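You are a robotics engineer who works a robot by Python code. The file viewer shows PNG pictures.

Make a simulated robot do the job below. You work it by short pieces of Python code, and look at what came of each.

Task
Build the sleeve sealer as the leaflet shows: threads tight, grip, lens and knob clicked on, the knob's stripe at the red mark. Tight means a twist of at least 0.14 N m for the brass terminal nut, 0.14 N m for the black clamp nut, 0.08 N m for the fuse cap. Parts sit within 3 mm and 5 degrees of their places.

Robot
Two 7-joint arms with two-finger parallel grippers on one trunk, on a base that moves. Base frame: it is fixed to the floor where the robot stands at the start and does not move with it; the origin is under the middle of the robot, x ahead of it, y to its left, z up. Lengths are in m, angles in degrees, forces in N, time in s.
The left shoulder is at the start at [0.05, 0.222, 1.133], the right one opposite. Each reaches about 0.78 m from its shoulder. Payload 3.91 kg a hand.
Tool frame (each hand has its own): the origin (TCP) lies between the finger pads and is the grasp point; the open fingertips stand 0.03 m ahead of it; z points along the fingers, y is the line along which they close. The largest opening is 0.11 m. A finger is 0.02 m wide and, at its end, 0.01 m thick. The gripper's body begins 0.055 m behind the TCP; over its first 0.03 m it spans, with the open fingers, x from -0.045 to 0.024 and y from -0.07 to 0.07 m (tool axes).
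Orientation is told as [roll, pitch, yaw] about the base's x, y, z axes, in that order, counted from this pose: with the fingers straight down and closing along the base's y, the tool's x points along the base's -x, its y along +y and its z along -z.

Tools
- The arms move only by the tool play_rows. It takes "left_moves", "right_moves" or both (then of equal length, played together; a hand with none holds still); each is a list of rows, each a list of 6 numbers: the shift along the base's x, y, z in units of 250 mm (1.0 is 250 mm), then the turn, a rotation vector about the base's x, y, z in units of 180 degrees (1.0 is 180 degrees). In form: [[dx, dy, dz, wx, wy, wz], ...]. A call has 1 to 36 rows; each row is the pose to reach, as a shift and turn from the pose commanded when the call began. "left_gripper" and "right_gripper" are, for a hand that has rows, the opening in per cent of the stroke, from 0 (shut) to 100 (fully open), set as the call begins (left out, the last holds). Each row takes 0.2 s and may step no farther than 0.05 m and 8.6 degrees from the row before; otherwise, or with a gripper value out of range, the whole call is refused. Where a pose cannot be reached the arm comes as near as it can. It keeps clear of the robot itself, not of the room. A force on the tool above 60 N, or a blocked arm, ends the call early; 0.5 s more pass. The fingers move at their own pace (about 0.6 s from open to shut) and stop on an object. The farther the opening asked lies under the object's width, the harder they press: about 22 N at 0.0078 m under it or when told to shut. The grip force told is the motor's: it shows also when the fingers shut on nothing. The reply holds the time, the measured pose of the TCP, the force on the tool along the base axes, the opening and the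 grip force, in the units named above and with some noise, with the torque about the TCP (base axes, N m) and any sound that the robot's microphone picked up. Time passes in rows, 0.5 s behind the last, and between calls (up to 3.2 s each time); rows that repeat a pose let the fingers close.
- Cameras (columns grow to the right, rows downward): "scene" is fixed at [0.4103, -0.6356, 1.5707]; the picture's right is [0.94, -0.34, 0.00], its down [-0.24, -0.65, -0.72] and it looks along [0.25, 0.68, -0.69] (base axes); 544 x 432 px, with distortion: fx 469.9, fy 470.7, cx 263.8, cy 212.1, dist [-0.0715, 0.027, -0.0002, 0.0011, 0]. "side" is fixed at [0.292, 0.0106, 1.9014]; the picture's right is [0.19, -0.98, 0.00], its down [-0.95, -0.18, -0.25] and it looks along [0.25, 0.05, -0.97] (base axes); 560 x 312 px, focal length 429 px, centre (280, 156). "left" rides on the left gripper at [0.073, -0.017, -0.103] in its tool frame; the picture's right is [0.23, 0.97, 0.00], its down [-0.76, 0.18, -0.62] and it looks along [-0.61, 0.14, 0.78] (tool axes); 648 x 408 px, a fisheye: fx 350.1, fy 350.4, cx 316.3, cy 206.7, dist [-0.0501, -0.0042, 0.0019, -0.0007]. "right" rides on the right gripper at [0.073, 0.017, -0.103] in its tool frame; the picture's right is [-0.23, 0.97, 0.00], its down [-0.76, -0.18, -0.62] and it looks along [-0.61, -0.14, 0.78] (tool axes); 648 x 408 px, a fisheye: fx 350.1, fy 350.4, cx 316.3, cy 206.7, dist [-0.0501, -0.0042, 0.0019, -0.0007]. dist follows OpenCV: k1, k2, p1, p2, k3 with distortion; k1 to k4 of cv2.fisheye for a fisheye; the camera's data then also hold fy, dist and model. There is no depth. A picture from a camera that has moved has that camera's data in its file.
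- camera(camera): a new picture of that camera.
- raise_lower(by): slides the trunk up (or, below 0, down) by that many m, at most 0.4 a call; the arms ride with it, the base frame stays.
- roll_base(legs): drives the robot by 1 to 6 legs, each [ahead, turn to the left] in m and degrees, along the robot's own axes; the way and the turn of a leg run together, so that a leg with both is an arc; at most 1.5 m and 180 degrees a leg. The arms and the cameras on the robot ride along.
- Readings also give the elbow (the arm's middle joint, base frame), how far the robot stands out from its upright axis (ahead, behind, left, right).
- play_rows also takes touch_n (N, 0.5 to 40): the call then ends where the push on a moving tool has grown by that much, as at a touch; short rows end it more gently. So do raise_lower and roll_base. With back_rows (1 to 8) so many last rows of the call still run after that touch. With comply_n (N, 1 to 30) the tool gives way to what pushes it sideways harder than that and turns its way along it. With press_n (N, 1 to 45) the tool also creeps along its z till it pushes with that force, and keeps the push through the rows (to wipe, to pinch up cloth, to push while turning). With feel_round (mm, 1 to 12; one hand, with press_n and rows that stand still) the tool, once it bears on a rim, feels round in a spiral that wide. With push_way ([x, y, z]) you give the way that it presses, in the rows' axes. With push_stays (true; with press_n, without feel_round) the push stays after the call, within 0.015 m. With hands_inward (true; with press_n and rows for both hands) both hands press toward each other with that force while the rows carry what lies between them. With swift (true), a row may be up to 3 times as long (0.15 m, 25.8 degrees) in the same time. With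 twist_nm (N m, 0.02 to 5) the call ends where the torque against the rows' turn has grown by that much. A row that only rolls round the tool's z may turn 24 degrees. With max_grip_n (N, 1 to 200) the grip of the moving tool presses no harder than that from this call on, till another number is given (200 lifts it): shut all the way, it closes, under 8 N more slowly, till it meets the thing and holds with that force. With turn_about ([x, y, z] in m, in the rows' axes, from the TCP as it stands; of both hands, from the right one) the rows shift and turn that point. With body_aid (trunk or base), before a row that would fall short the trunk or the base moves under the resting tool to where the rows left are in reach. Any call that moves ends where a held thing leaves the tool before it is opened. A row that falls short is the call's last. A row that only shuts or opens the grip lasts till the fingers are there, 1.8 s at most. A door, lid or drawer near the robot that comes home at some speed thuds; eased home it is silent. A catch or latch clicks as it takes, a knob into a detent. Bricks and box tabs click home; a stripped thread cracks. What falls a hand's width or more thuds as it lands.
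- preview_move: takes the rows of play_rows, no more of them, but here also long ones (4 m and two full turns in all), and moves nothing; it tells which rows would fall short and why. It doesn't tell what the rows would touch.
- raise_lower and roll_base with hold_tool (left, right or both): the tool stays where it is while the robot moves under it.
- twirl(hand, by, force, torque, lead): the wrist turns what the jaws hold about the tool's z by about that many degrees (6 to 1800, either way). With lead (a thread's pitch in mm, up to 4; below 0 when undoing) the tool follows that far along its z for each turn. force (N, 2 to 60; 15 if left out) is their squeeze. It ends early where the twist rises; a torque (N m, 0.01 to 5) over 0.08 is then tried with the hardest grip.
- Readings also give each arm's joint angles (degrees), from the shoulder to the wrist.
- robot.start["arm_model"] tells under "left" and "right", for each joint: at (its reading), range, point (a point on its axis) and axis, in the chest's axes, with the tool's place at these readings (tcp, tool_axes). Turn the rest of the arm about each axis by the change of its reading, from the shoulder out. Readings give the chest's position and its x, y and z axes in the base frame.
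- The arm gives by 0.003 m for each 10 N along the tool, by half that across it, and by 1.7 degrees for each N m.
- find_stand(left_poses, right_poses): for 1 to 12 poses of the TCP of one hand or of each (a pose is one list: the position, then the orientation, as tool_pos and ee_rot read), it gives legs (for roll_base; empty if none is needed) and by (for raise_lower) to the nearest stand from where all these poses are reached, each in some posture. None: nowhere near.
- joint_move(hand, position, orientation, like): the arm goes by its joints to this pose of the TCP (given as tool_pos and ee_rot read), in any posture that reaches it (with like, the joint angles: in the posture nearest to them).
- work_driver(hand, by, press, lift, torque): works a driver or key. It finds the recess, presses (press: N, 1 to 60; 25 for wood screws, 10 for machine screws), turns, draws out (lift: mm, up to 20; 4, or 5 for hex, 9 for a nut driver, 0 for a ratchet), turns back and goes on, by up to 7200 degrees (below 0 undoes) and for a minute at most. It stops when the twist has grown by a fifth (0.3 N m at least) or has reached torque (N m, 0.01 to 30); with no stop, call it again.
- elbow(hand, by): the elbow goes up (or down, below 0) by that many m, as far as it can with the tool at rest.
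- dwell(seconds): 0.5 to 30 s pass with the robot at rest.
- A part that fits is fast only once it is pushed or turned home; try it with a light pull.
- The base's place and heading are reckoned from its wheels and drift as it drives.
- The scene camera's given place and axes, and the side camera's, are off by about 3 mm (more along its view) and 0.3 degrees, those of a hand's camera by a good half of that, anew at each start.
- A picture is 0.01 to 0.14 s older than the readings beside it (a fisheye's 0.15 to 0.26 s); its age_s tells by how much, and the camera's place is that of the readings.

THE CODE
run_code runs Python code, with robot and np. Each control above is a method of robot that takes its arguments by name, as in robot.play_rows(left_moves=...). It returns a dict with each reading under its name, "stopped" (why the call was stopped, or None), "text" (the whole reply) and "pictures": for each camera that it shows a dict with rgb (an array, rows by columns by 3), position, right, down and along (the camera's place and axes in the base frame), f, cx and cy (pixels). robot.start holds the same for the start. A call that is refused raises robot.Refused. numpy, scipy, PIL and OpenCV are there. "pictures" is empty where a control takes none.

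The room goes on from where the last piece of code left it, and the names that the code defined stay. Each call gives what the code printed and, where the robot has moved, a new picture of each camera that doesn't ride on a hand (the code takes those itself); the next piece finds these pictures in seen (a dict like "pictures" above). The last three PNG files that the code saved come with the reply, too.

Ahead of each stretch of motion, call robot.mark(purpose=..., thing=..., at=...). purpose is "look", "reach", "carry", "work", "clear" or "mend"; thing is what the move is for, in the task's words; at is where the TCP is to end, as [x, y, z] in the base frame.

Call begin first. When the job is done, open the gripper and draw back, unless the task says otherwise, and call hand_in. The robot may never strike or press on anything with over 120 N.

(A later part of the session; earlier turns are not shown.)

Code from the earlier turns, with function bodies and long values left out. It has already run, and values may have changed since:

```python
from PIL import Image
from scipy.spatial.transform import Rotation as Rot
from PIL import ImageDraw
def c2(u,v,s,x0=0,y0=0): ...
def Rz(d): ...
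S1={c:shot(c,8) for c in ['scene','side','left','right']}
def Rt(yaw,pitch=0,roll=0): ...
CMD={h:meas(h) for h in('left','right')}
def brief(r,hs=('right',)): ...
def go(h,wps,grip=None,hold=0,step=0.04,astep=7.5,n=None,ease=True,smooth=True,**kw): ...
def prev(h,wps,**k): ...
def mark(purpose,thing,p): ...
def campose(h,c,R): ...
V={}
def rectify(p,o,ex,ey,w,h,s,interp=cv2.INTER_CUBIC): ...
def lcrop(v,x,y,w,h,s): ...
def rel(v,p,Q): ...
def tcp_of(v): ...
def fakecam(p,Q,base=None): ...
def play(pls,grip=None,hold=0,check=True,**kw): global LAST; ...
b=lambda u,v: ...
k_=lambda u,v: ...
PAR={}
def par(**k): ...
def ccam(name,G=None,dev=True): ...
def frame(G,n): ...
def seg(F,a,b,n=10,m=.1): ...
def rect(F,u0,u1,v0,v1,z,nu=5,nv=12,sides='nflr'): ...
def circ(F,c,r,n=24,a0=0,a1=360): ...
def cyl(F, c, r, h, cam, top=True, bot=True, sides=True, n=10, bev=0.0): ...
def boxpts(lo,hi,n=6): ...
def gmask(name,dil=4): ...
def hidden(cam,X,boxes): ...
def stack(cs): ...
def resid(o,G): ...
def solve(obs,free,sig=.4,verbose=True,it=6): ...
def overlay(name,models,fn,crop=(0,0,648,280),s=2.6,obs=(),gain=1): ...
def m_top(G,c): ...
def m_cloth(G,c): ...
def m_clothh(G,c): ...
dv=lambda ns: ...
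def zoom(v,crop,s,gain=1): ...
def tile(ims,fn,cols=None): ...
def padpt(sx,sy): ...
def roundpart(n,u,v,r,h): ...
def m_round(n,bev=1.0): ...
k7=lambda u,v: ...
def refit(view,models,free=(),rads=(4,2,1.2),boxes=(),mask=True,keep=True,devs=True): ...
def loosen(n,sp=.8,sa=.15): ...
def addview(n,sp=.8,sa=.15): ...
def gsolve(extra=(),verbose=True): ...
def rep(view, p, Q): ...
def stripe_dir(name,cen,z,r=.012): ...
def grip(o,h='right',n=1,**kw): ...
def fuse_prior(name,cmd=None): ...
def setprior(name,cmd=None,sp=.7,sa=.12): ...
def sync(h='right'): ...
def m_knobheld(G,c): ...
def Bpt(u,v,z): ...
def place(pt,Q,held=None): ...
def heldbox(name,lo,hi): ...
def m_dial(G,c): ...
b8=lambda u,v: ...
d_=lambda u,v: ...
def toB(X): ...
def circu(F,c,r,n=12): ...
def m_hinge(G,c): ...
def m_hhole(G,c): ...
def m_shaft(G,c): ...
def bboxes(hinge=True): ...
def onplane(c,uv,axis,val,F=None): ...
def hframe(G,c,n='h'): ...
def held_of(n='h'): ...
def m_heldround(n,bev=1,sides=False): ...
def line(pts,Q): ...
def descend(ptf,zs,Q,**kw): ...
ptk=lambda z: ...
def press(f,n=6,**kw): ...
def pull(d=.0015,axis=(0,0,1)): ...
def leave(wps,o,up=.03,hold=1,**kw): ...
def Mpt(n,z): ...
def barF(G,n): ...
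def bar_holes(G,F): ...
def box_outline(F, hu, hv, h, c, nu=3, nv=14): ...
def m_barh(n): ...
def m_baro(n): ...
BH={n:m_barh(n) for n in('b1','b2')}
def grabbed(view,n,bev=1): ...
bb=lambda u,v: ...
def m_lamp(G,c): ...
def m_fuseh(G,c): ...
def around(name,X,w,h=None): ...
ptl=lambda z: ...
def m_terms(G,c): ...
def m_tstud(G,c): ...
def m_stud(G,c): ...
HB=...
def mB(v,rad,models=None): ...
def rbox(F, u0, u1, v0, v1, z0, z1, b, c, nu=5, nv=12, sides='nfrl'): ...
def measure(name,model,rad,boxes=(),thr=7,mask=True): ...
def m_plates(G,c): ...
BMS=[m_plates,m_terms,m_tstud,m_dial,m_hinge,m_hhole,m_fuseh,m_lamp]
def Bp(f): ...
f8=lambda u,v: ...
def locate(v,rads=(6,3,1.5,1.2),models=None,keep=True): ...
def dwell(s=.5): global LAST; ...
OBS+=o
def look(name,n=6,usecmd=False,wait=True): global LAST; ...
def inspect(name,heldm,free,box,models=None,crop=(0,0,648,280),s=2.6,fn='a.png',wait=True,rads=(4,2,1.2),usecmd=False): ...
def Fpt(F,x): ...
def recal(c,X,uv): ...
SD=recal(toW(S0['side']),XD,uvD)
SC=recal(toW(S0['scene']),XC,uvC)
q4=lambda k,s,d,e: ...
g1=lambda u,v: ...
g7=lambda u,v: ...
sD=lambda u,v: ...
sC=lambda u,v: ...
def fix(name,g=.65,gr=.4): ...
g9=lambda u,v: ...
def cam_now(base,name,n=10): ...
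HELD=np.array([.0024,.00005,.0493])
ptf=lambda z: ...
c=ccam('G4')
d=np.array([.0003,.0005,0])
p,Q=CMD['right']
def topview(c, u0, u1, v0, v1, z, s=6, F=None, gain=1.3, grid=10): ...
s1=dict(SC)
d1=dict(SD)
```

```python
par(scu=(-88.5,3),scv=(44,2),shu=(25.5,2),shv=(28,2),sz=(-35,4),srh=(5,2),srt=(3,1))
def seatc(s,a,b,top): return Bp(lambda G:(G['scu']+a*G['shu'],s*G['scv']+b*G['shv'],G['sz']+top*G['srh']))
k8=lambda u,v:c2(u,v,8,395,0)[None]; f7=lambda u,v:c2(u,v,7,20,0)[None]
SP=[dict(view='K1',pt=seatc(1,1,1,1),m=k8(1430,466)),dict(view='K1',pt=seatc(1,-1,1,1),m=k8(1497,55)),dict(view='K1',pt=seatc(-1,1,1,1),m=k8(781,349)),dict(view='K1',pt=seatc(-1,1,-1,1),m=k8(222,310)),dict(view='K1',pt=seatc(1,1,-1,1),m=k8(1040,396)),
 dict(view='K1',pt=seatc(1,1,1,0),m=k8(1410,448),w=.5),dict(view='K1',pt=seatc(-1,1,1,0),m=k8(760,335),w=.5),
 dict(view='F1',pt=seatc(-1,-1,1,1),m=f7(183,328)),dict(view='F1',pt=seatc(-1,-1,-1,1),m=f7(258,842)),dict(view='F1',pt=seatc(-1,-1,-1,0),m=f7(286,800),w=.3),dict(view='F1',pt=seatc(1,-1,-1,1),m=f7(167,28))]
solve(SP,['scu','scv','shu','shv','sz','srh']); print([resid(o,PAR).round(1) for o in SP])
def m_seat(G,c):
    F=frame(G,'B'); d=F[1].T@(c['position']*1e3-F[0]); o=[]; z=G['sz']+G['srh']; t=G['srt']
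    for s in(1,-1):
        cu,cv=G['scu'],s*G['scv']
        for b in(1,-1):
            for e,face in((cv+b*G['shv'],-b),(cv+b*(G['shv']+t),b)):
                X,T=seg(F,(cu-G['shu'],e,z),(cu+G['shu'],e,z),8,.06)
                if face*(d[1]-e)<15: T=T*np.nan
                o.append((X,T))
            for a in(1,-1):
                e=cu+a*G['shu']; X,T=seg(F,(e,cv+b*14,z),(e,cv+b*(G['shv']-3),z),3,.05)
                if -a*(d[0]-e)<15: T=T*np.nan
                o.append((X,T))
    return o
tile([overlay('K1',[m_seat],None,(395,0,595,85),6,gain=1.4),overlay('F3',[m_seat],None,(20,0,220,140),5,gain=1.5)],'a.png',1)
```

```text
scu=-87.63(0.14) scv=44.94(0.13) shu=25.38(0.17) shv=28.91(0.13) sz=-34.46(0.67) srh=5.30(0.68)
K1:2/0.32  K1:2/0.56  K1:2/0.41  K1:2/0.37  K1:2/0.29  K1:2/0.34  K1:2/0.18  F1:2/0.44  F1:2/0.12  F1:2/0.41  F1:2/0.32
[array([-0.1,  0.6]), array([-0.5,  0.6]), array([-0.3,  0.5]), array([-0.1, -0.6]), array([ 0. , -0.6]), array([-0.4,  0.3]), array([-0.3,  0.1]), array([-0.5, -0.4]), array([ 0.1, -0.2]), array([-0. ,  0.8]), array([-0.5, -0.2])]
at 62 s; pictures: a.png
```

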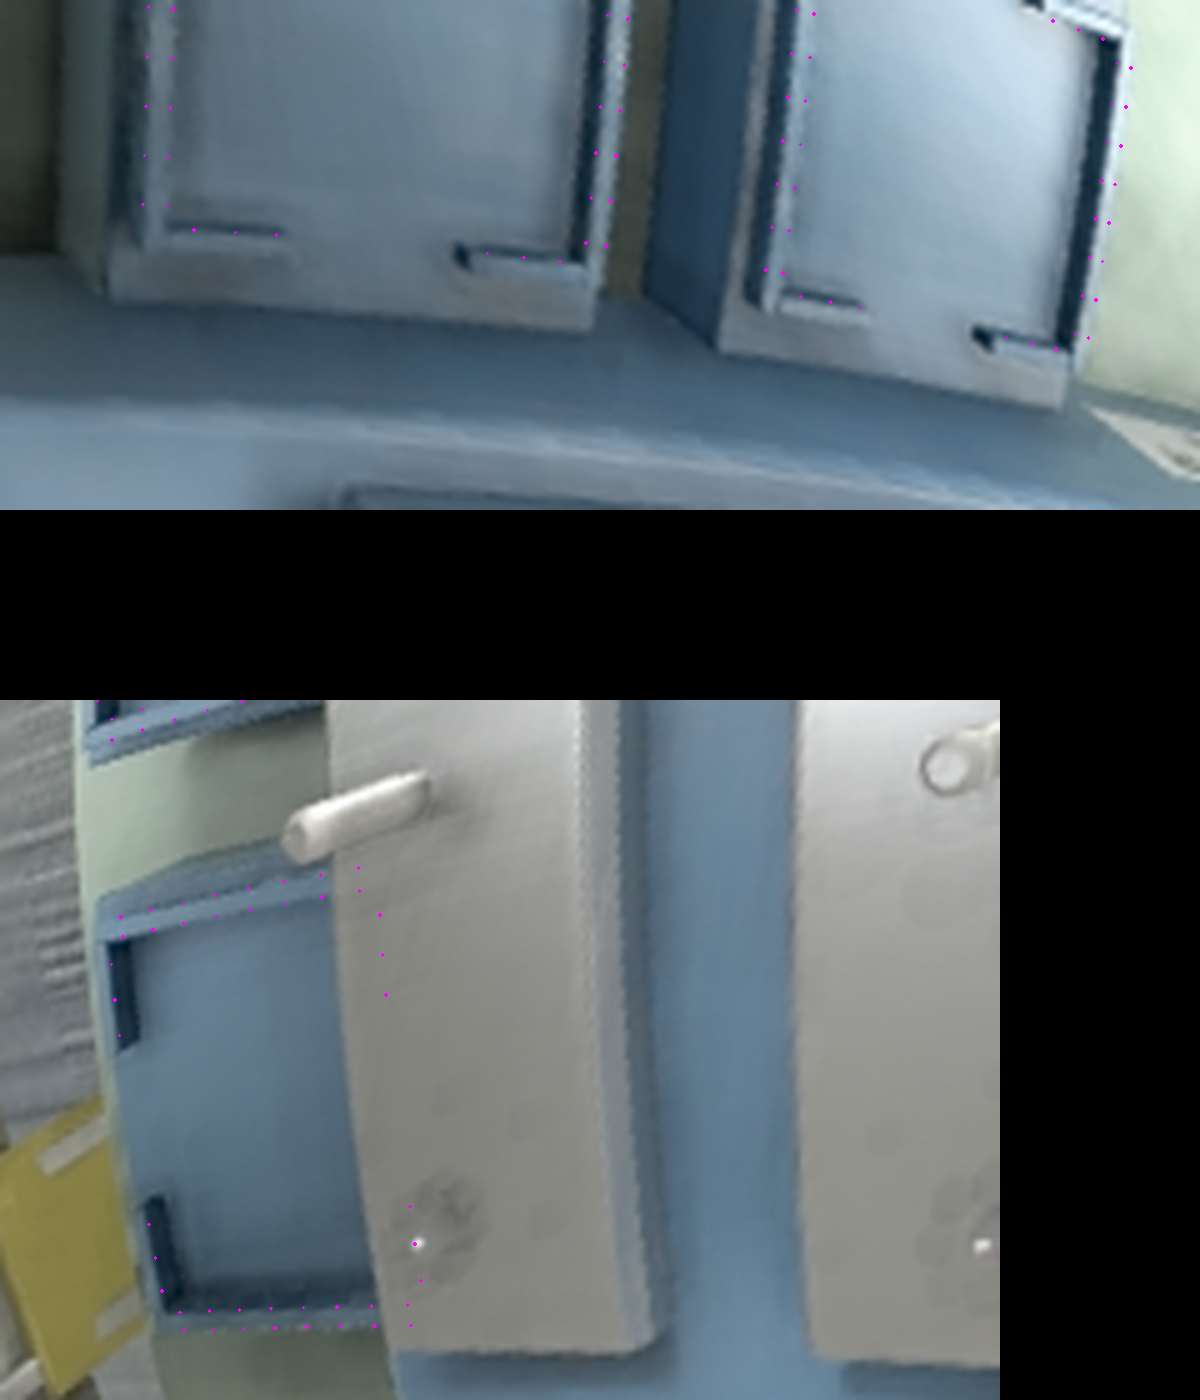

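```python
OBS+=SP
zoom(V['G1'],(60,0,250,240),5).save('a.png'); zoom(SC,(275,260,365,345),11).save('b.png')
```

```text
at 62 s; pictures: a.png, b.png
```

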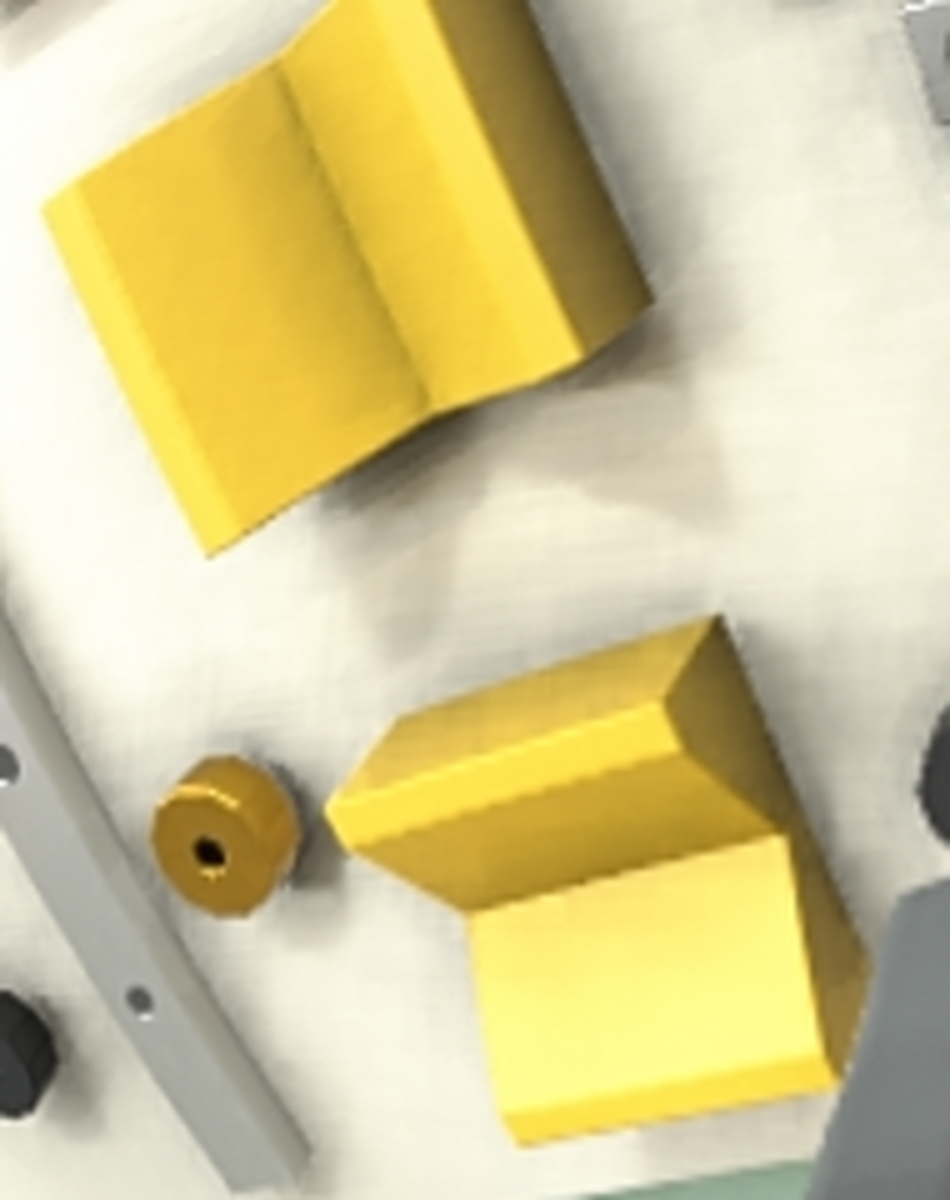

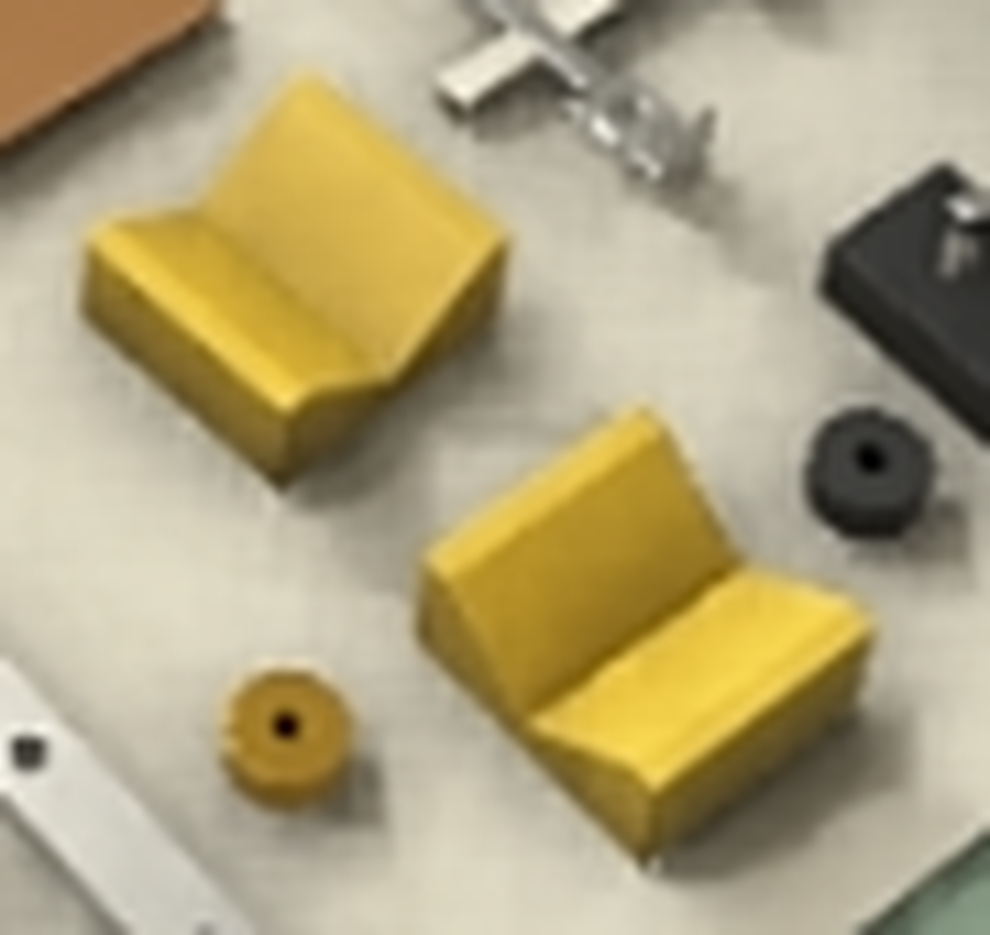

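```python
par(cl=(25,2),cw=(28,2),ch=(23,3),cg=(5,3),cf=(5,2),c1u=(593,5),c1v=(-341,5),c1yaw=(94,5),c2u=(590,5),c2v=(-431,5),c2yaw=(0,5))
def crF(G,n): return (np.array([G[n+'u'],G[n+'v'],G['Mz']]),Rz(G[n+'yaw']))
def crp(n,a,kind,b): 
    def f(G,c):
        y,z=dict(top=(G['cw'],G['ch']),bot=(G['cw'],0),inn=(G['cw']-G['cf'],G['ch']),gr=(0,G['cg']))[kind]; return Fpt(crF(G,n),(a*G['cl'],b*y,z))
    return f
g5=lambda u,v:c2(u,v,5,60,0)[None]
# cradle 1: local x = +v, local y = -u
CPs=[dict(view='G1',pt=crp(*k),m=g5(*m)) for k,m in [(('c1',1,'top',1),(42,207)),(('c1',-1,'top',1),(208,559)),(('c1',1,'gr',0),(278,62)),(('c1',-1,'gr',0),(433,414)),(('c1',-1,'top',-1),(583,359)),(('c1',-1,'bot',-1),(654,300)),(('c1',1,'inn',1),(77,184)),(('c1',-1,'inn',1),(239,538)),
 (('c2',-1,'top',1),(326,808)),(('c2',1,'top',1),(663,700)),(('c2',1,'bot',1),(721,614)),(('c2',-1,'bot',1),(400,716)),(('c2',-1,'gr',0),(469,913)),(('c2',1,'gr',0),(784,835)),(('c2',-1,'top',-1),(520,1147)),(('c2',1,'top',-1),(837,1087)),(('c2',-1,'inn',1),(352,852)),(('c2',1,'inn',1),(685,752))]]
CRP=['cl','cw','ch','cg','cf','c1u','c1v','c1yaw','c2u','c2v','c2yaw']; solve(CPs,CRP)
def crmodel(F,G,c):
    d=F[1].T@(c['position']*1e3-F[0]); l,w,h,g,f=G['cl'],G['cw'],G['ch'],G['cg'],G['cf']; o=[]
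    for b in(1,-1):
        z=0 if b*d[1]>w else h; o.append(seg(F,(-l,b*w,z),(l,b*w,z),8,.06))
    for a in(1,-1):
        if a*d[0]>l: o+=[seg(F,(a*l,-w,0),(a*l,0,0),5,.08),seg(F,(a*l,0,0),(a*l,w,0),5,.08)]
        else: o+=[seg(F,(a*l,-(w-f),h),(a*l,0,g),5,.08),seg(F,(a*l,0,g),(a*l,w-f,h),5,.08)]
    o.append(seg(F,(-l,0,g),(l,0,g),8,.08))
    return o
CR={n:(lambda n:lambda G,c:crmodel(crF(G,n),G,c))(n) for n in('c1','c2')}
OBS+=CPs+[measure(v,CR[n],1.5) for v in('G1','S0','S1') for n in CR]+[measure('K1',CR[n],2) for n in CR]+[measure('E1',CR['c1'],2)]
OBS[:]=[o for o in OBS if 'pt' in o or o['ok'].sum()>2]
gsolve(CRP)
```

```text
cl=24.77(0.08) cw=28.05(0.12) ch=23.01(0.29) cg=7.16(0.36) cf=6.47(0.18) c1u=591.80(0.20) c1v=-341.05(0.09) c1yaw=94.35(0.17) c2u=590.59(0.19) c2v=-431.51(0.18) c2yaw=0.08(0.16)
G1:2/0.41  G1:2/0.26  G1:2/0.30  G1:2/0.26  G1:2/0.28  G1:2/0.18  G1:2/0.37  G1:2/0.48  G1:2/0.34  G1:2/0.41  G1:2/0.20  G1:2/0.21  G1:2/0.23  G1:2/0.08  G1:2/0.23  G1:2/0.27  G1:2/0.40  G1:2/0.17
mx=-0.68(0.26) my=-1.47(0.18) mz=-1.44(0.42) ma=0.01(0.05) mb=-0.07(0.06) mc=-0.20(0.06) Bu=531.82(0.30) Bv=104.86(0.31) Bz=878.43(0.48) Byaw=0.42(0.06) Mz=822.75(0.50) cl=24.86(0.05) cw=27.85(0.07) ch=23.66(0.16) cg=7.37(0.14) cf=6.25(0.14) c1u=592.29(0.36) c1v=-340.87(0.33) c1yaw=94.46(0.13) c2u=590.83(0.41) c2v=-431.30(0.38) c2yaw=0.04(0.13)
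   D4 [0.31, -0.26, 0.25, 0.02, -0.05, 0.01] med 0.11
   F3 [-0.38, 0.74, 0.07, 0.04, -0.15, -0.03] med 0.2
   F4 [0.5, -0.35, 0.69, 0.01, 0.06, -0.01] med 0.23
   G1 [0.17, -0.2, -0.02, 0.1, -0.1, -0.04] med 0.17
   G3 [-0.79, 0.04, -0.91, 0.01, -0.0, -0.04] med 0.18
   G4 [-0.37, -0.16, -1.08, 0.02, 0.04, 0.08] med 0.25
at 62 s; pictures: none, as the robot has not moved
```

```python
def Mp(n,z): return np.array([PAR[n+'u'],PAR[n+'v'],PAR['Mz']+z])*1e-3
CMD['right']=(CMD['right'][0]+[0,0,-.001],CMD['right'][1])
Qc=Rt(PAR['c1yaw']-180)
mark('reach','cradle',Mp('c1',39))
leave([((0.598,-0.12,0.965),Rt(-75)),(Mp('c1',95)+[0,.03,0],Qc),(Mp('c1',68),Qc),(Mp('c1',39),Qc)],.070,up=.025,hold=0,max_grip_n=200)
look('H1',usecmd=True); o=refit('H1',[CR['c1'],CR['c2'],BH['b2'],m_clothh],rads=(3,2,1.2)); fix('H1',1,1)
overlay('H1',[CR['c1'],CR['c2'],BH['b2'],m_clothh],'a.png',obs=o)
```

```text
t 65.6 stopped: None
right pos [ 0.5942 -0.3392  0.8621] d_cmd mm [1.9 1.7 0.3] drot [0.29 0.12 0.34] F [0.2 0.4 0.1] T [-0.03  0.01 -0.02] open 0.0692 grip 0.0 q [73.1, 87.6, -104.4, 94.0, -92.9, 59.0, -75.7]
  >> right joints allow a turn about the tool's z of: [240.0, -90.0]
H1 read [ 592.8802 -340.3656  862.3878] vs cmd mm [0.59 0.5  0.63] rot [0.18 0.09 0.25] F ['right_mean force: [-0.34, -0.06, 0.15]']

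H1:39/0.20  H1:10/0.20
H1 dev [-0.11, 0.22, -1.03, 0.03, 0.1, -0.0]
fix H1 [ 592.772  -340.1415  861.3621] vs cmd mm [ 0.48  0.73 -0.39] rot [0.21 0.19 0.25]
at 66 s; pictures: scene, side, a.png
```

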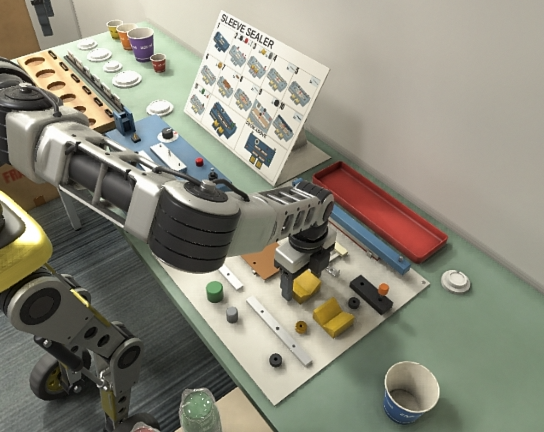

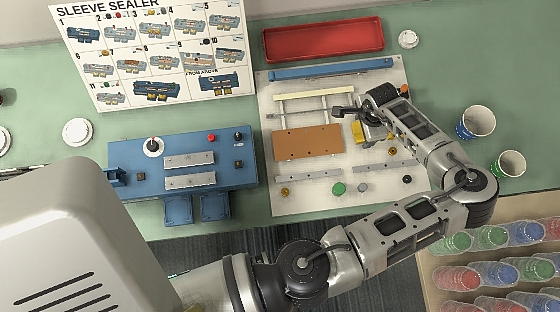

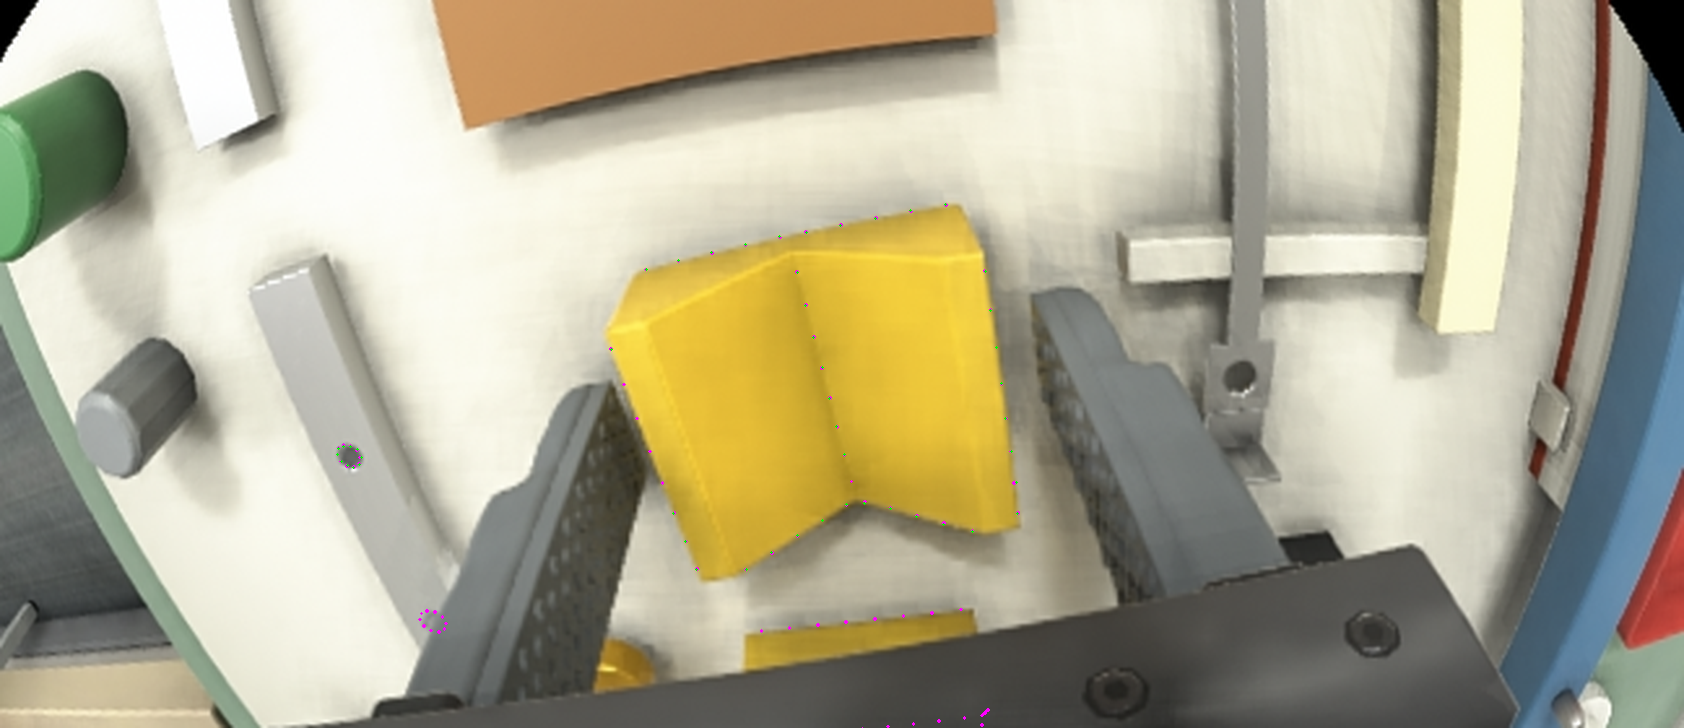

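```python
CMD['right']=V['H1']['cmd']
grip(0)
HELD=np.array([-.0007,0,.0386]); Qs=Rt(-180+PAR['Byaw'])
pts_=lambda s:(lambda z:Bpt(PAR['scu'],s*PAR['scv'],z))
ptS=pts_(1); p,Q=CMD['right']
mark('carry','cradle',place(ptS(PAR['sz']),Qs)[0])
go('right',[(p+[0,0,.03],Q),((0.545,-0.2,0.945),Rt(-115)),((0.485,0.0,0.958),Rt(-160)),place(ptS(15),Qs),place(ptS(-19),Qs)])
look('H2'); zoom(V['H2'],(0,0,648,280),2.6).save('a.png')
```

```text
t 67.0 stopped: None
right pos [ 0.5942 -0.3392  0.8625] d_cmd mm [1.9 1.7 0.7] drot [0.29 0.12 0.24] F [ 0.5  0.2 -0.3] T [0.   0.04 0.  ] open 0.0551 grip 22.4 q [73.2, 87.7, -104.3, 94.1, -92.9, 59.0, -75.6]
  >> left_mean force: [0.21, 0.27, 0.05]
  >> right_mean force: [0.06, 0.13, -0.07]
  >> right joints allow a turn about the tool's z of: [240.0, -90.0]
t 71.0 stopped: None
right pos [0.447  0.1497 0.8989] d_cmd mm [2.5 0.5 0.9] drot [0.4  0.   0.38] F [ 0.5 -0.5 -1. ] T [0.02 0.05 0.01] open 0.0551 grip 22.1 q [73.7, 15.1, -101.5, 115.6, -111.4, 82.8, 114.6]
  >> right joints allow a turn about the tool's z of: [80.0, -290.0]
H2 read [445.8238 148.4764 899.2033] vs cmd mm [ 1.32 -0.67  1.17] rot [ 0.3  -0.05  0.27] F ['right_mean force: [0.3, 0.22, -0.14]']
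at 72 s; pictures: scene, side, a.png
```

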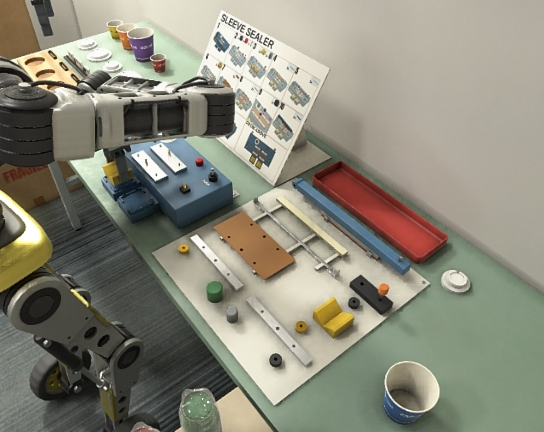

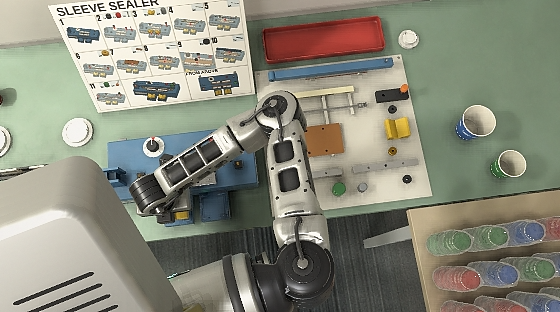

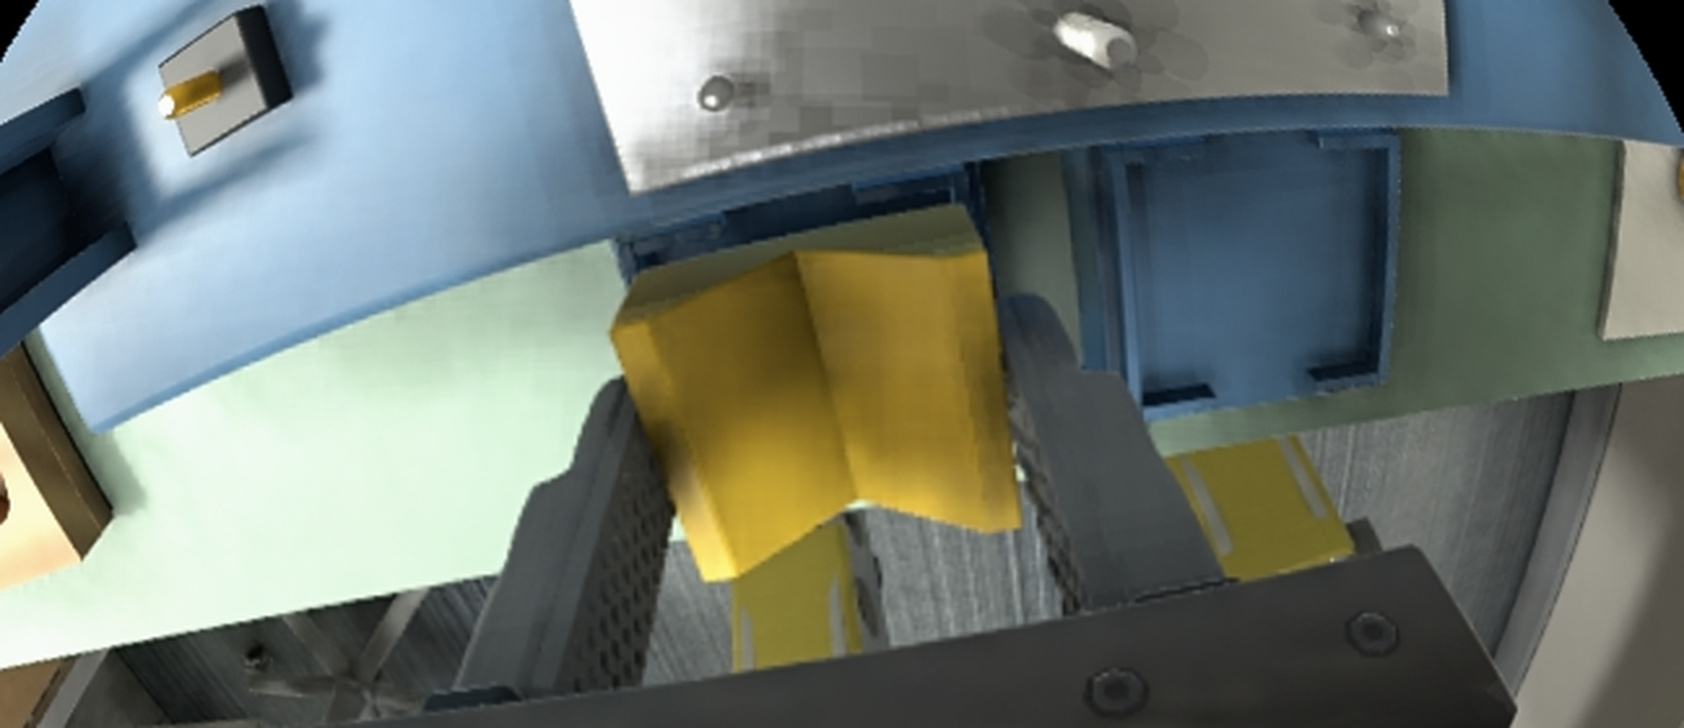

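```python
CBOX=((-26,-28.5,14),(25,28.5,39.3)); HB['H2']=CBOX
def deckbox(): return [(frame(PAR,'B'),(-50,-158,-50),(98,198,0))]
def mB(v,rad,models=None,extra=()):
    hb=[heldbox(v,*HB[v])] if v in HB else []; o=[]
    for m in models or BMS:
        if m in(m_hhole,m_tstud) and v in('S0','S1'): continue
        if m in(m_hhole,m_hinge) and v in('K1','S0'): continue
        o.append(measure(v,m,rad,hb+list(OCC)+([] if m in(m_hinge,m_hhole,m_tstud,m_stud) else bboxes())+(deckbox() if m is m_seat else []),thr=4,mask=2))
    return [x for x in o if x['ok'].sum()>2]
OCC=[]
SM=[m_plates,m_terms,m_tstud,m_stud,m_seat]
o=locate('H2',(4,2,1.2),SM)
OBS+=mB('K1',1.2,[m_seat])+mB('F3',1.2,[m_seat])+mB('F4',1.2,[m_seat])
gsolve(['scu','scv','shu','shv','sz','srh','srt','pa2','hp','su','ssh','ssr'])
par(hx=(-.7,2),hy=(0,1),hz_=(38.6,.4),hrc=(0,1.5))
mcr=lambda G,c:crmodel(hframe(G,c),G,c)
o2=refit('H2',[mcr],['hx','hy','hz_','hrc'],rads=(3,1.5,1.2),mask=1,keep=False,devs=False)
def heldpose(v):
    c=ccam(v); F=hframe(PAR,c); Bf=frame(PAR,'B'); return toB(F[0]*1e-3).round(2),np.degrees(Rot.from_matrix(Bf[1].T@F[1]).as_euler('xyz')).round(2)
print(heldpose('H2'),PAR['scu'],PAR['scv'])
overlay('H2',SM+[mcr],'a.png',(200,0,580,230),4.2,obs=o+o2,gain=1.4)
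```

```text
H2 dev [0.27, -0.87, -0.63, 0.01, -0.16, 0.06] n 95 med 0.2
mx=-0.58(0.23) my=-1.45(0.17) mz=-1.62(0.38) ma=0.01(0.04) mb=-0.07(0.05) mc=-0.21(0.06) Bu=531.79(0.26) Bv=105.02(0.27) Bz=878.61(0.45) Byaw=0.41(0.05) Mz=822.98(0.46) scu=-87.89(0.13) scv=44.95(0.09) shu=25.83(0.13) shv=28.90(0.11) sz=-34.56(0.68) srh=5.53(0.66) srt=2.98(0.16) pa2=40.92(0.08) hp=10.72(0.20) su=30.00(0.13) ssh=29.64(0.25) ssr=2.45(0.04)
   F4 [0.49, -0.3, 0.72, -0.02, 0.05, -0.01] med 0.17
   G1 [0.11, -0.24, 0.22, 0.1, -0.13, -0.03] med 0.19
   G3 [-0.77, 0.06, -0.83, 0.02, -0.0, -0.04] med 0.18
   G4 [-0.35, -0.15, -1.01, 0.03, 0.04, 0.08] med 0.25
   H1 [-0.2, 0.2, -0.88, 0.03, 0.07, 0.0] med 0.14
   H2 [0.2, -0.6, -0.41, -0.02, -0.01, 0.06] med 0.16
hx=-0.45(0.10) hy=0.11(0.06) hz_=38.14(0.19) hrc=0.30(0.11)
H2:33/0.20
(array([-85.87,  43.54, -17.96]), array([  -0.27,    0.06, -179.97])) -87.88549182264263 44.94679851020535
at 72 s; pictures: a.png
```

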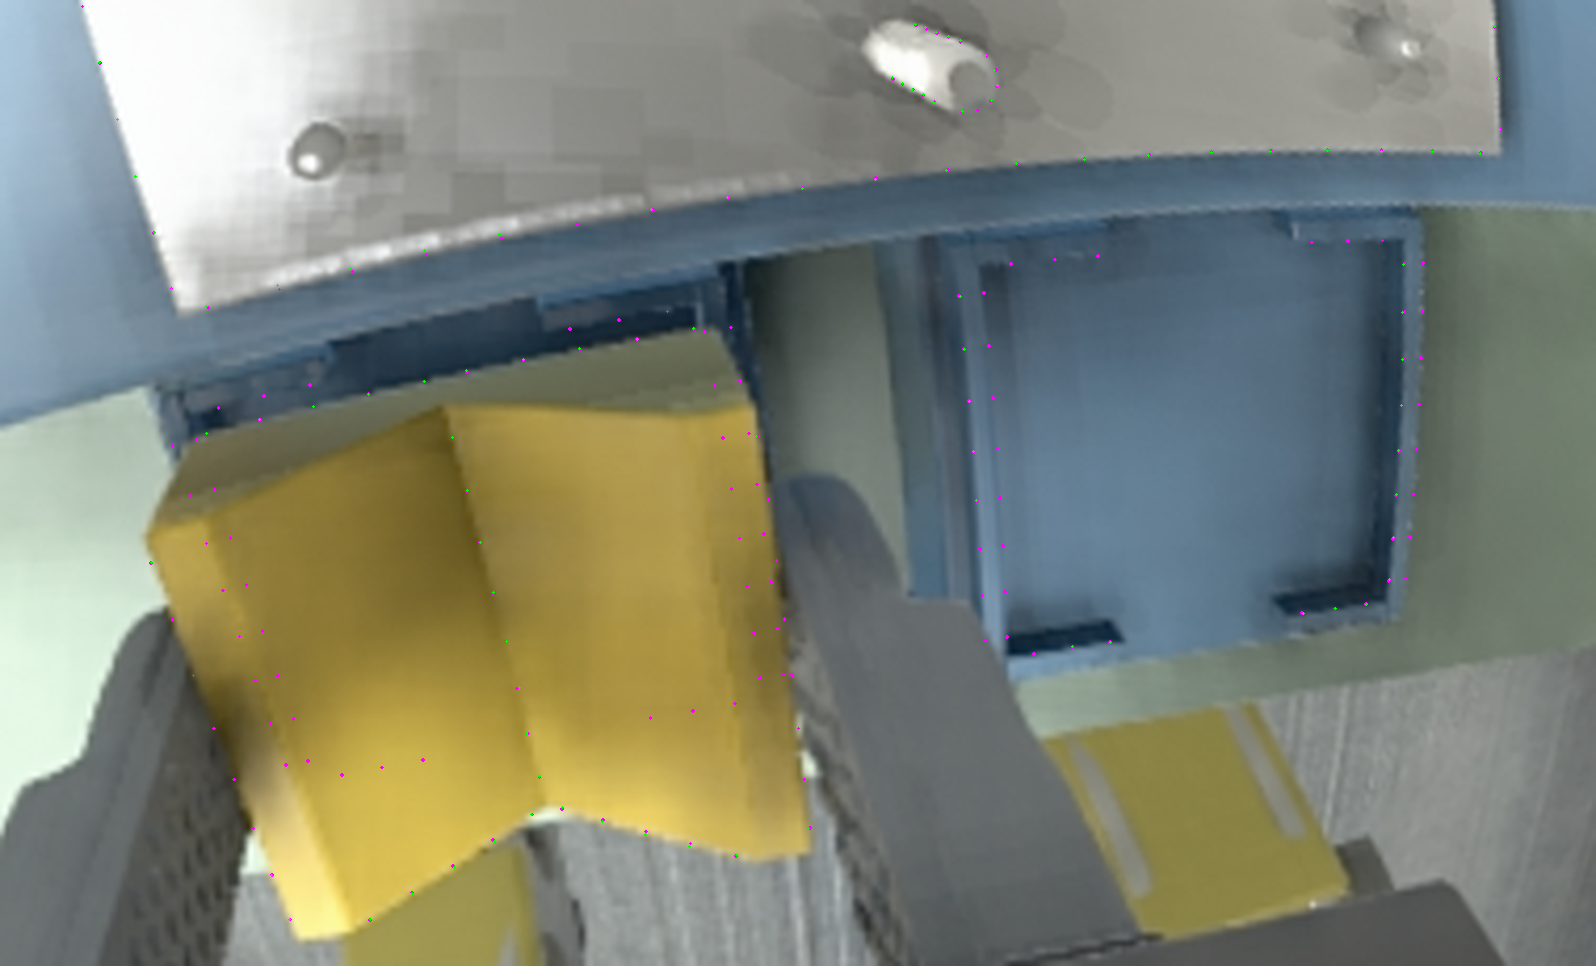

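```python
def lower(v,target,zs,g=.8,yaw=None,gy=.7,**kw):
    # move the held part's origin to target=(u,v) in B, through heights zs; yaw = wanted yaw of the held frame in B (mod 180)
    F=hframe(PAR,ccam(v)); b=toB(F[0]*1e-3); Bf=frame(PAR,'B'); p,Q=CMD['right']; d=g*(np.array(target)-b[:2])
    if yaw is not None:
        y=np.degrees(np.arctan2(*(Bf[1].T@F[1])[[1,0],0])); dy=gy*((yaw-y+90)%180-90); Q2=Rz(dy)@Q; p=p+Q@held_of()-Q2@held_of(); Q=Q2; print('dyaw',round(dy,2))
    print('shift',d.round(2)); n=len(zs); pl=[(p+Bf[1]@np.array([d[0],d[1],z-b[2]])*1e-3,Q) for z in zs]
    r=play({'right':pl},**kw); p,Q=CMD['right']; print('held (by readings) in B',toB(p+Q@held_of()).round(2)); return r
r=lower('H2',(PAR['scu'],PAR['scv']),[-20,-24,-27.5,-30,-32.5,-35,-36.5],touch_n=3)
```

```text
shift [-1.62  1.13]
t 73.6 stopped: stopped in row 7 (right hand): the force on the tool changed by as much as was asked; the commanded pose now lies on the row's line, as far along as the tool got
right pos [0.4437 0.1506 0.8821] d_cmd mm [0.8 0.4 2.6] drot [ 0.2  -0.1   0.19] F [-0.3  0.2 -0.3] T [-0.05 -0.04 -0.01] open 0.0551 grip 22.1 q [71.9, 14.3, -103.0, 113.9, -113.5, 81.7, 114.6]
  >> right joints allow a turn about the tool's z of: [80.0, -290.0]
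  >> stopped in row 7 (right hand): the force on the tool changed by as much as was asked; the commanded pose now lies on the row's line, as far along as the tool got
   synced [0.4437 0.1507 0.8828]
held (by readings) in B [-88.11  46.42 -33.95]
at 74 s; pictures: scene, side
```

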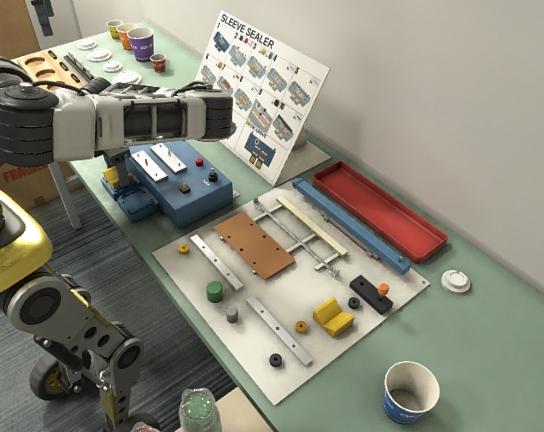

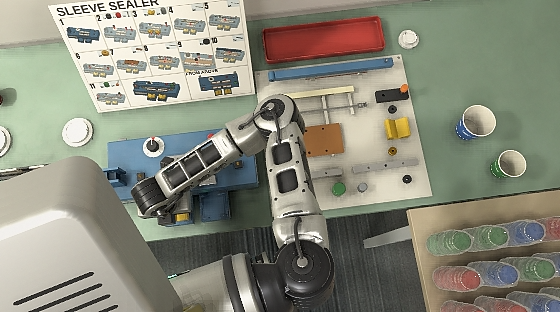

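```python
Qc=Rt(PAR['c2yaw']-180)
mark('reach','cradle',Mp('c2',39))
leave([((0.475,0.04,0.955),Rt(-180)),((0.54,-0.22,0.955),Qc),(Mp('c2',95)+[0,.025,0],Qc),(Mp('c2',68),Qc),(Mp('c2',39),Qc)],.068,up=.045,hold=0)
look('H3',usecmd=True); o=refit('H3',[CR['c2'],m_cloth],rads=(3,2,1.2))
p,Q=ccam('H3')['T']; h=Q.T@(Mp('c2',0)-p)*1e3; print(h)
overlay('H3',[CR['c2'],m_cloth],'a.png',obs=o)
```

```text
t 78.5 stopped: None
right pos [ 0.5926 -0.4314  0.8623] d_cmd mm [ 1.8 -0.1  0.3] drot [-0.4   0.   -0.35] F [-0.2  0.7 -0.5] T [-0.02  0.01  0.  ] open 0.0681 grip 0.1 q [67.3, 89.4, -99.9, 78.6, -83.4, 58.1, -0.4]
  >> right joints allow a turn about the tool's z of: [170.0, -170.0]
H3 read [ 591.5407 -431.1956  862.0296] vs cmd mm [0.78 0.12 0.05] rot [-0.25 -0.06 -0.19] F ['right_mean force: [0.03, -0.31, -0.13]']

H3:39/0.31  H3:31/0.09
H3 dev [-0.14, -0.2, -0.85, -0.02, 0.02, -0.11]
[-0.6599 -0.2524 38.1906]
at 79 s; pictures: scene, side, a.png
```

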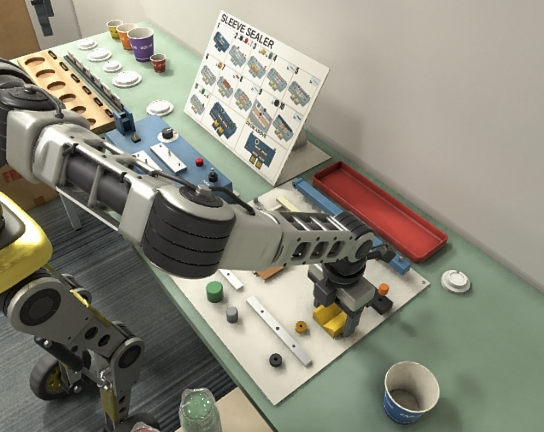

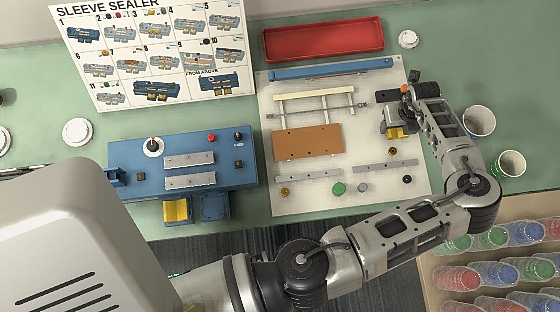

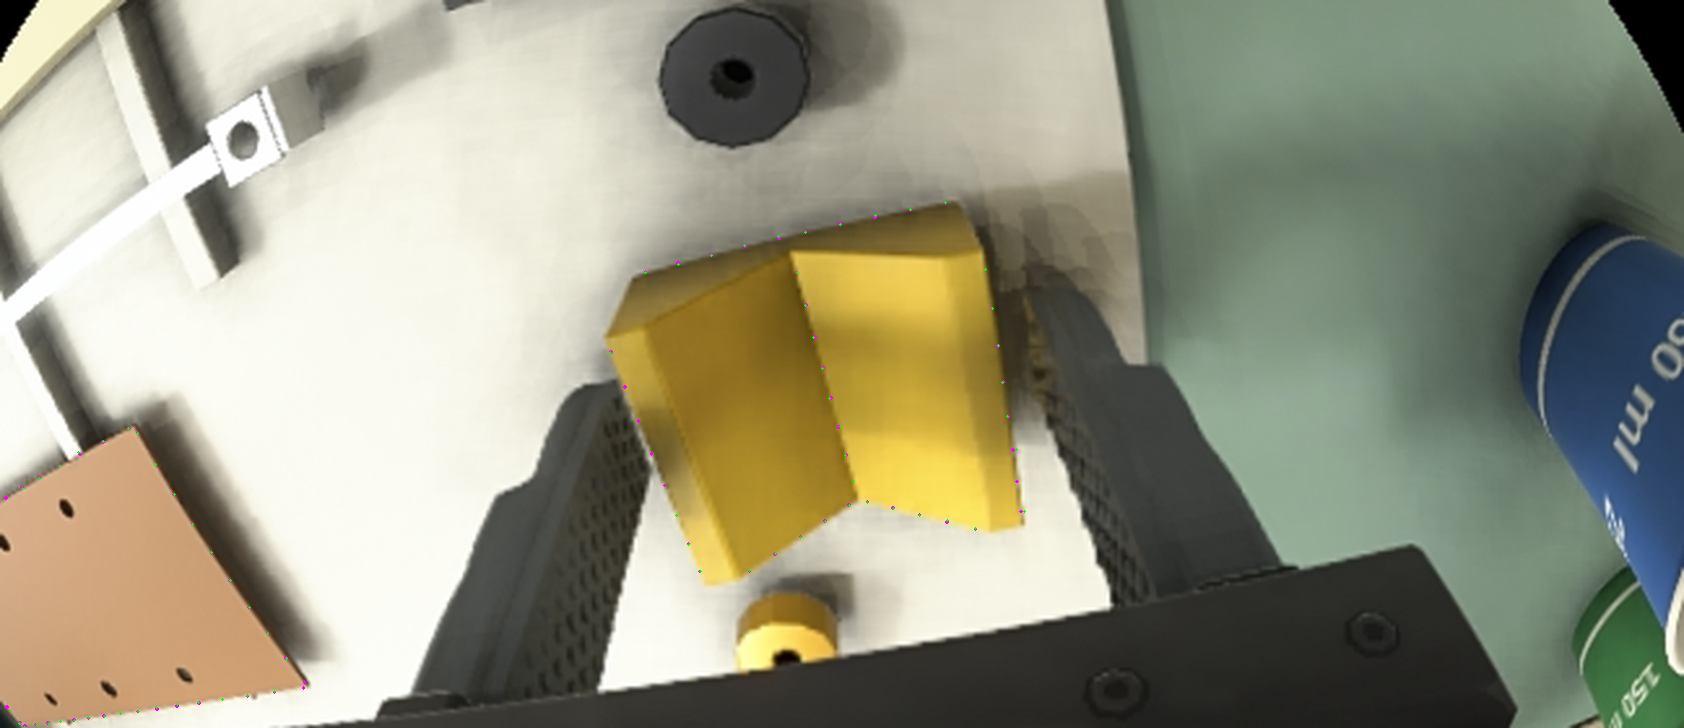

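```python
fix('H3',.5,0); grip(0)
HELD=np.array([-.0007,0,.0382]); ptS=pts_(-1); p,Q=CMD['right']
mark('carry','cradle',place(ptS(PAR['sz']),Qs)[0])
go('right',[(p+[0,0,.03],Q),((0.545,-0.25,0.945),Qs),((0.487,-0.06,0.957),Qs),place(ptS(20),Qs),place(ptS(-19),Qs)])
look('H4'); HB['H4']=CBOX
OCC=[(frame(PAR,'B'),(-113,17,-35),(-63,73,-10))]
c1B=lambda G,c:crmodel((Fpt(frame(G,'B'),(G['k1u'],G['k1v'],G['sz']))*1e3,Rz(G['Byaw']+G['k1yaw'])),G,c); par(k1u=(-88,1),k1v=(45,1),k1yaw=(0,1))
o=locate('H4',(4,2,1.2),SM)
par(hx=(-.7,2),hy=(0,1),hz_=(38.2,.3),hrc=(0,1.5))
o2=refit('H4',[mcr],['hx','hy','hz_','hrc'],rads=(3,1.5,1.2),mask=1,keep=False,devs=False)
o3=refit('H4',[c1B],['k1u','k1v','k1yaw'],rads=(3,1.5,1.2),keep=False,devs=False,boxes=deckbox())
print(heldpose('H4'),PAR['scu'],-PAR['scv'])
overlay('H4',SM+[mcr,c1B],'a.png',obs=o+o2+o3,gain=1.4)
```

```text
fix H3 [ 591.3969 -431.3959  861.176 ] vs cmd mm [ 0.63 -0.08 -0.81] rot [-0.27 -0.04 -0.29]
t 79.9 stopped: None
right pos [ 0.5927 -0.4312  0.8624] d_cmd mm [1.6 0.2 0.8] drot [-0.4  -0.1  -0.35] F [-0.2  0.9 -0.5] T [0.05 0.03 0.01] open 0.0553 grip 22.5 q [67.3, 89.5, -99.8, 78.7, -83.5, 58.1, -0.3]
  >> left_mean force: [-0.06, -0.06, 0.02]
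  >> right_mean force: [-0.03, -0.14, 0.05]
  >> right joints allow a turn about the tool's z of: [170.0, -170.0]
t 83.7 stopped: None
right pos [0.4446 0.062  0.8978] d_cmd mm [-0.3  2.5 -0. ] drot [-0.5  -0.2  -0.12] F [0.2 0.2 0.5] T [-0.01  0.01  0.03] open 0.0553 grip 21.6 q [66.5, 33.0, -96.9, 130.0, -117.8, 88.6, 110.5]
  >> right joints allow a turn about the tool's z of: [80.0, -300.0]
H4 read [444.1032  60.989  898.7023] vs cmd mm [-0.83  1.54  0.89] rot [-0.41 -0.17 -0.11] F ['right_mean force: [0.31, 0.05, -0.57]']
H4 dev [-0.34, -0.1, -0.18, -0.12, 0.08, -0.05] n 65 med 0.19
hx=-0.25(0.10) hy=0.10(0.06) hz_=37.65(0.18) hrc=-0.35(0.12)
H4:32/0.25
k1u=-88.51(0.07) k1v=45.56(0.08) k1yaw=0.21(0.20)
H4:34/0.19
(array([-88.53, -43.95, -17.73]), array([   0.53,    0.09, -179.81])) -87.88549182264263 -44.94679851020535
at 84 s; pictures: scene, side, a.png
```

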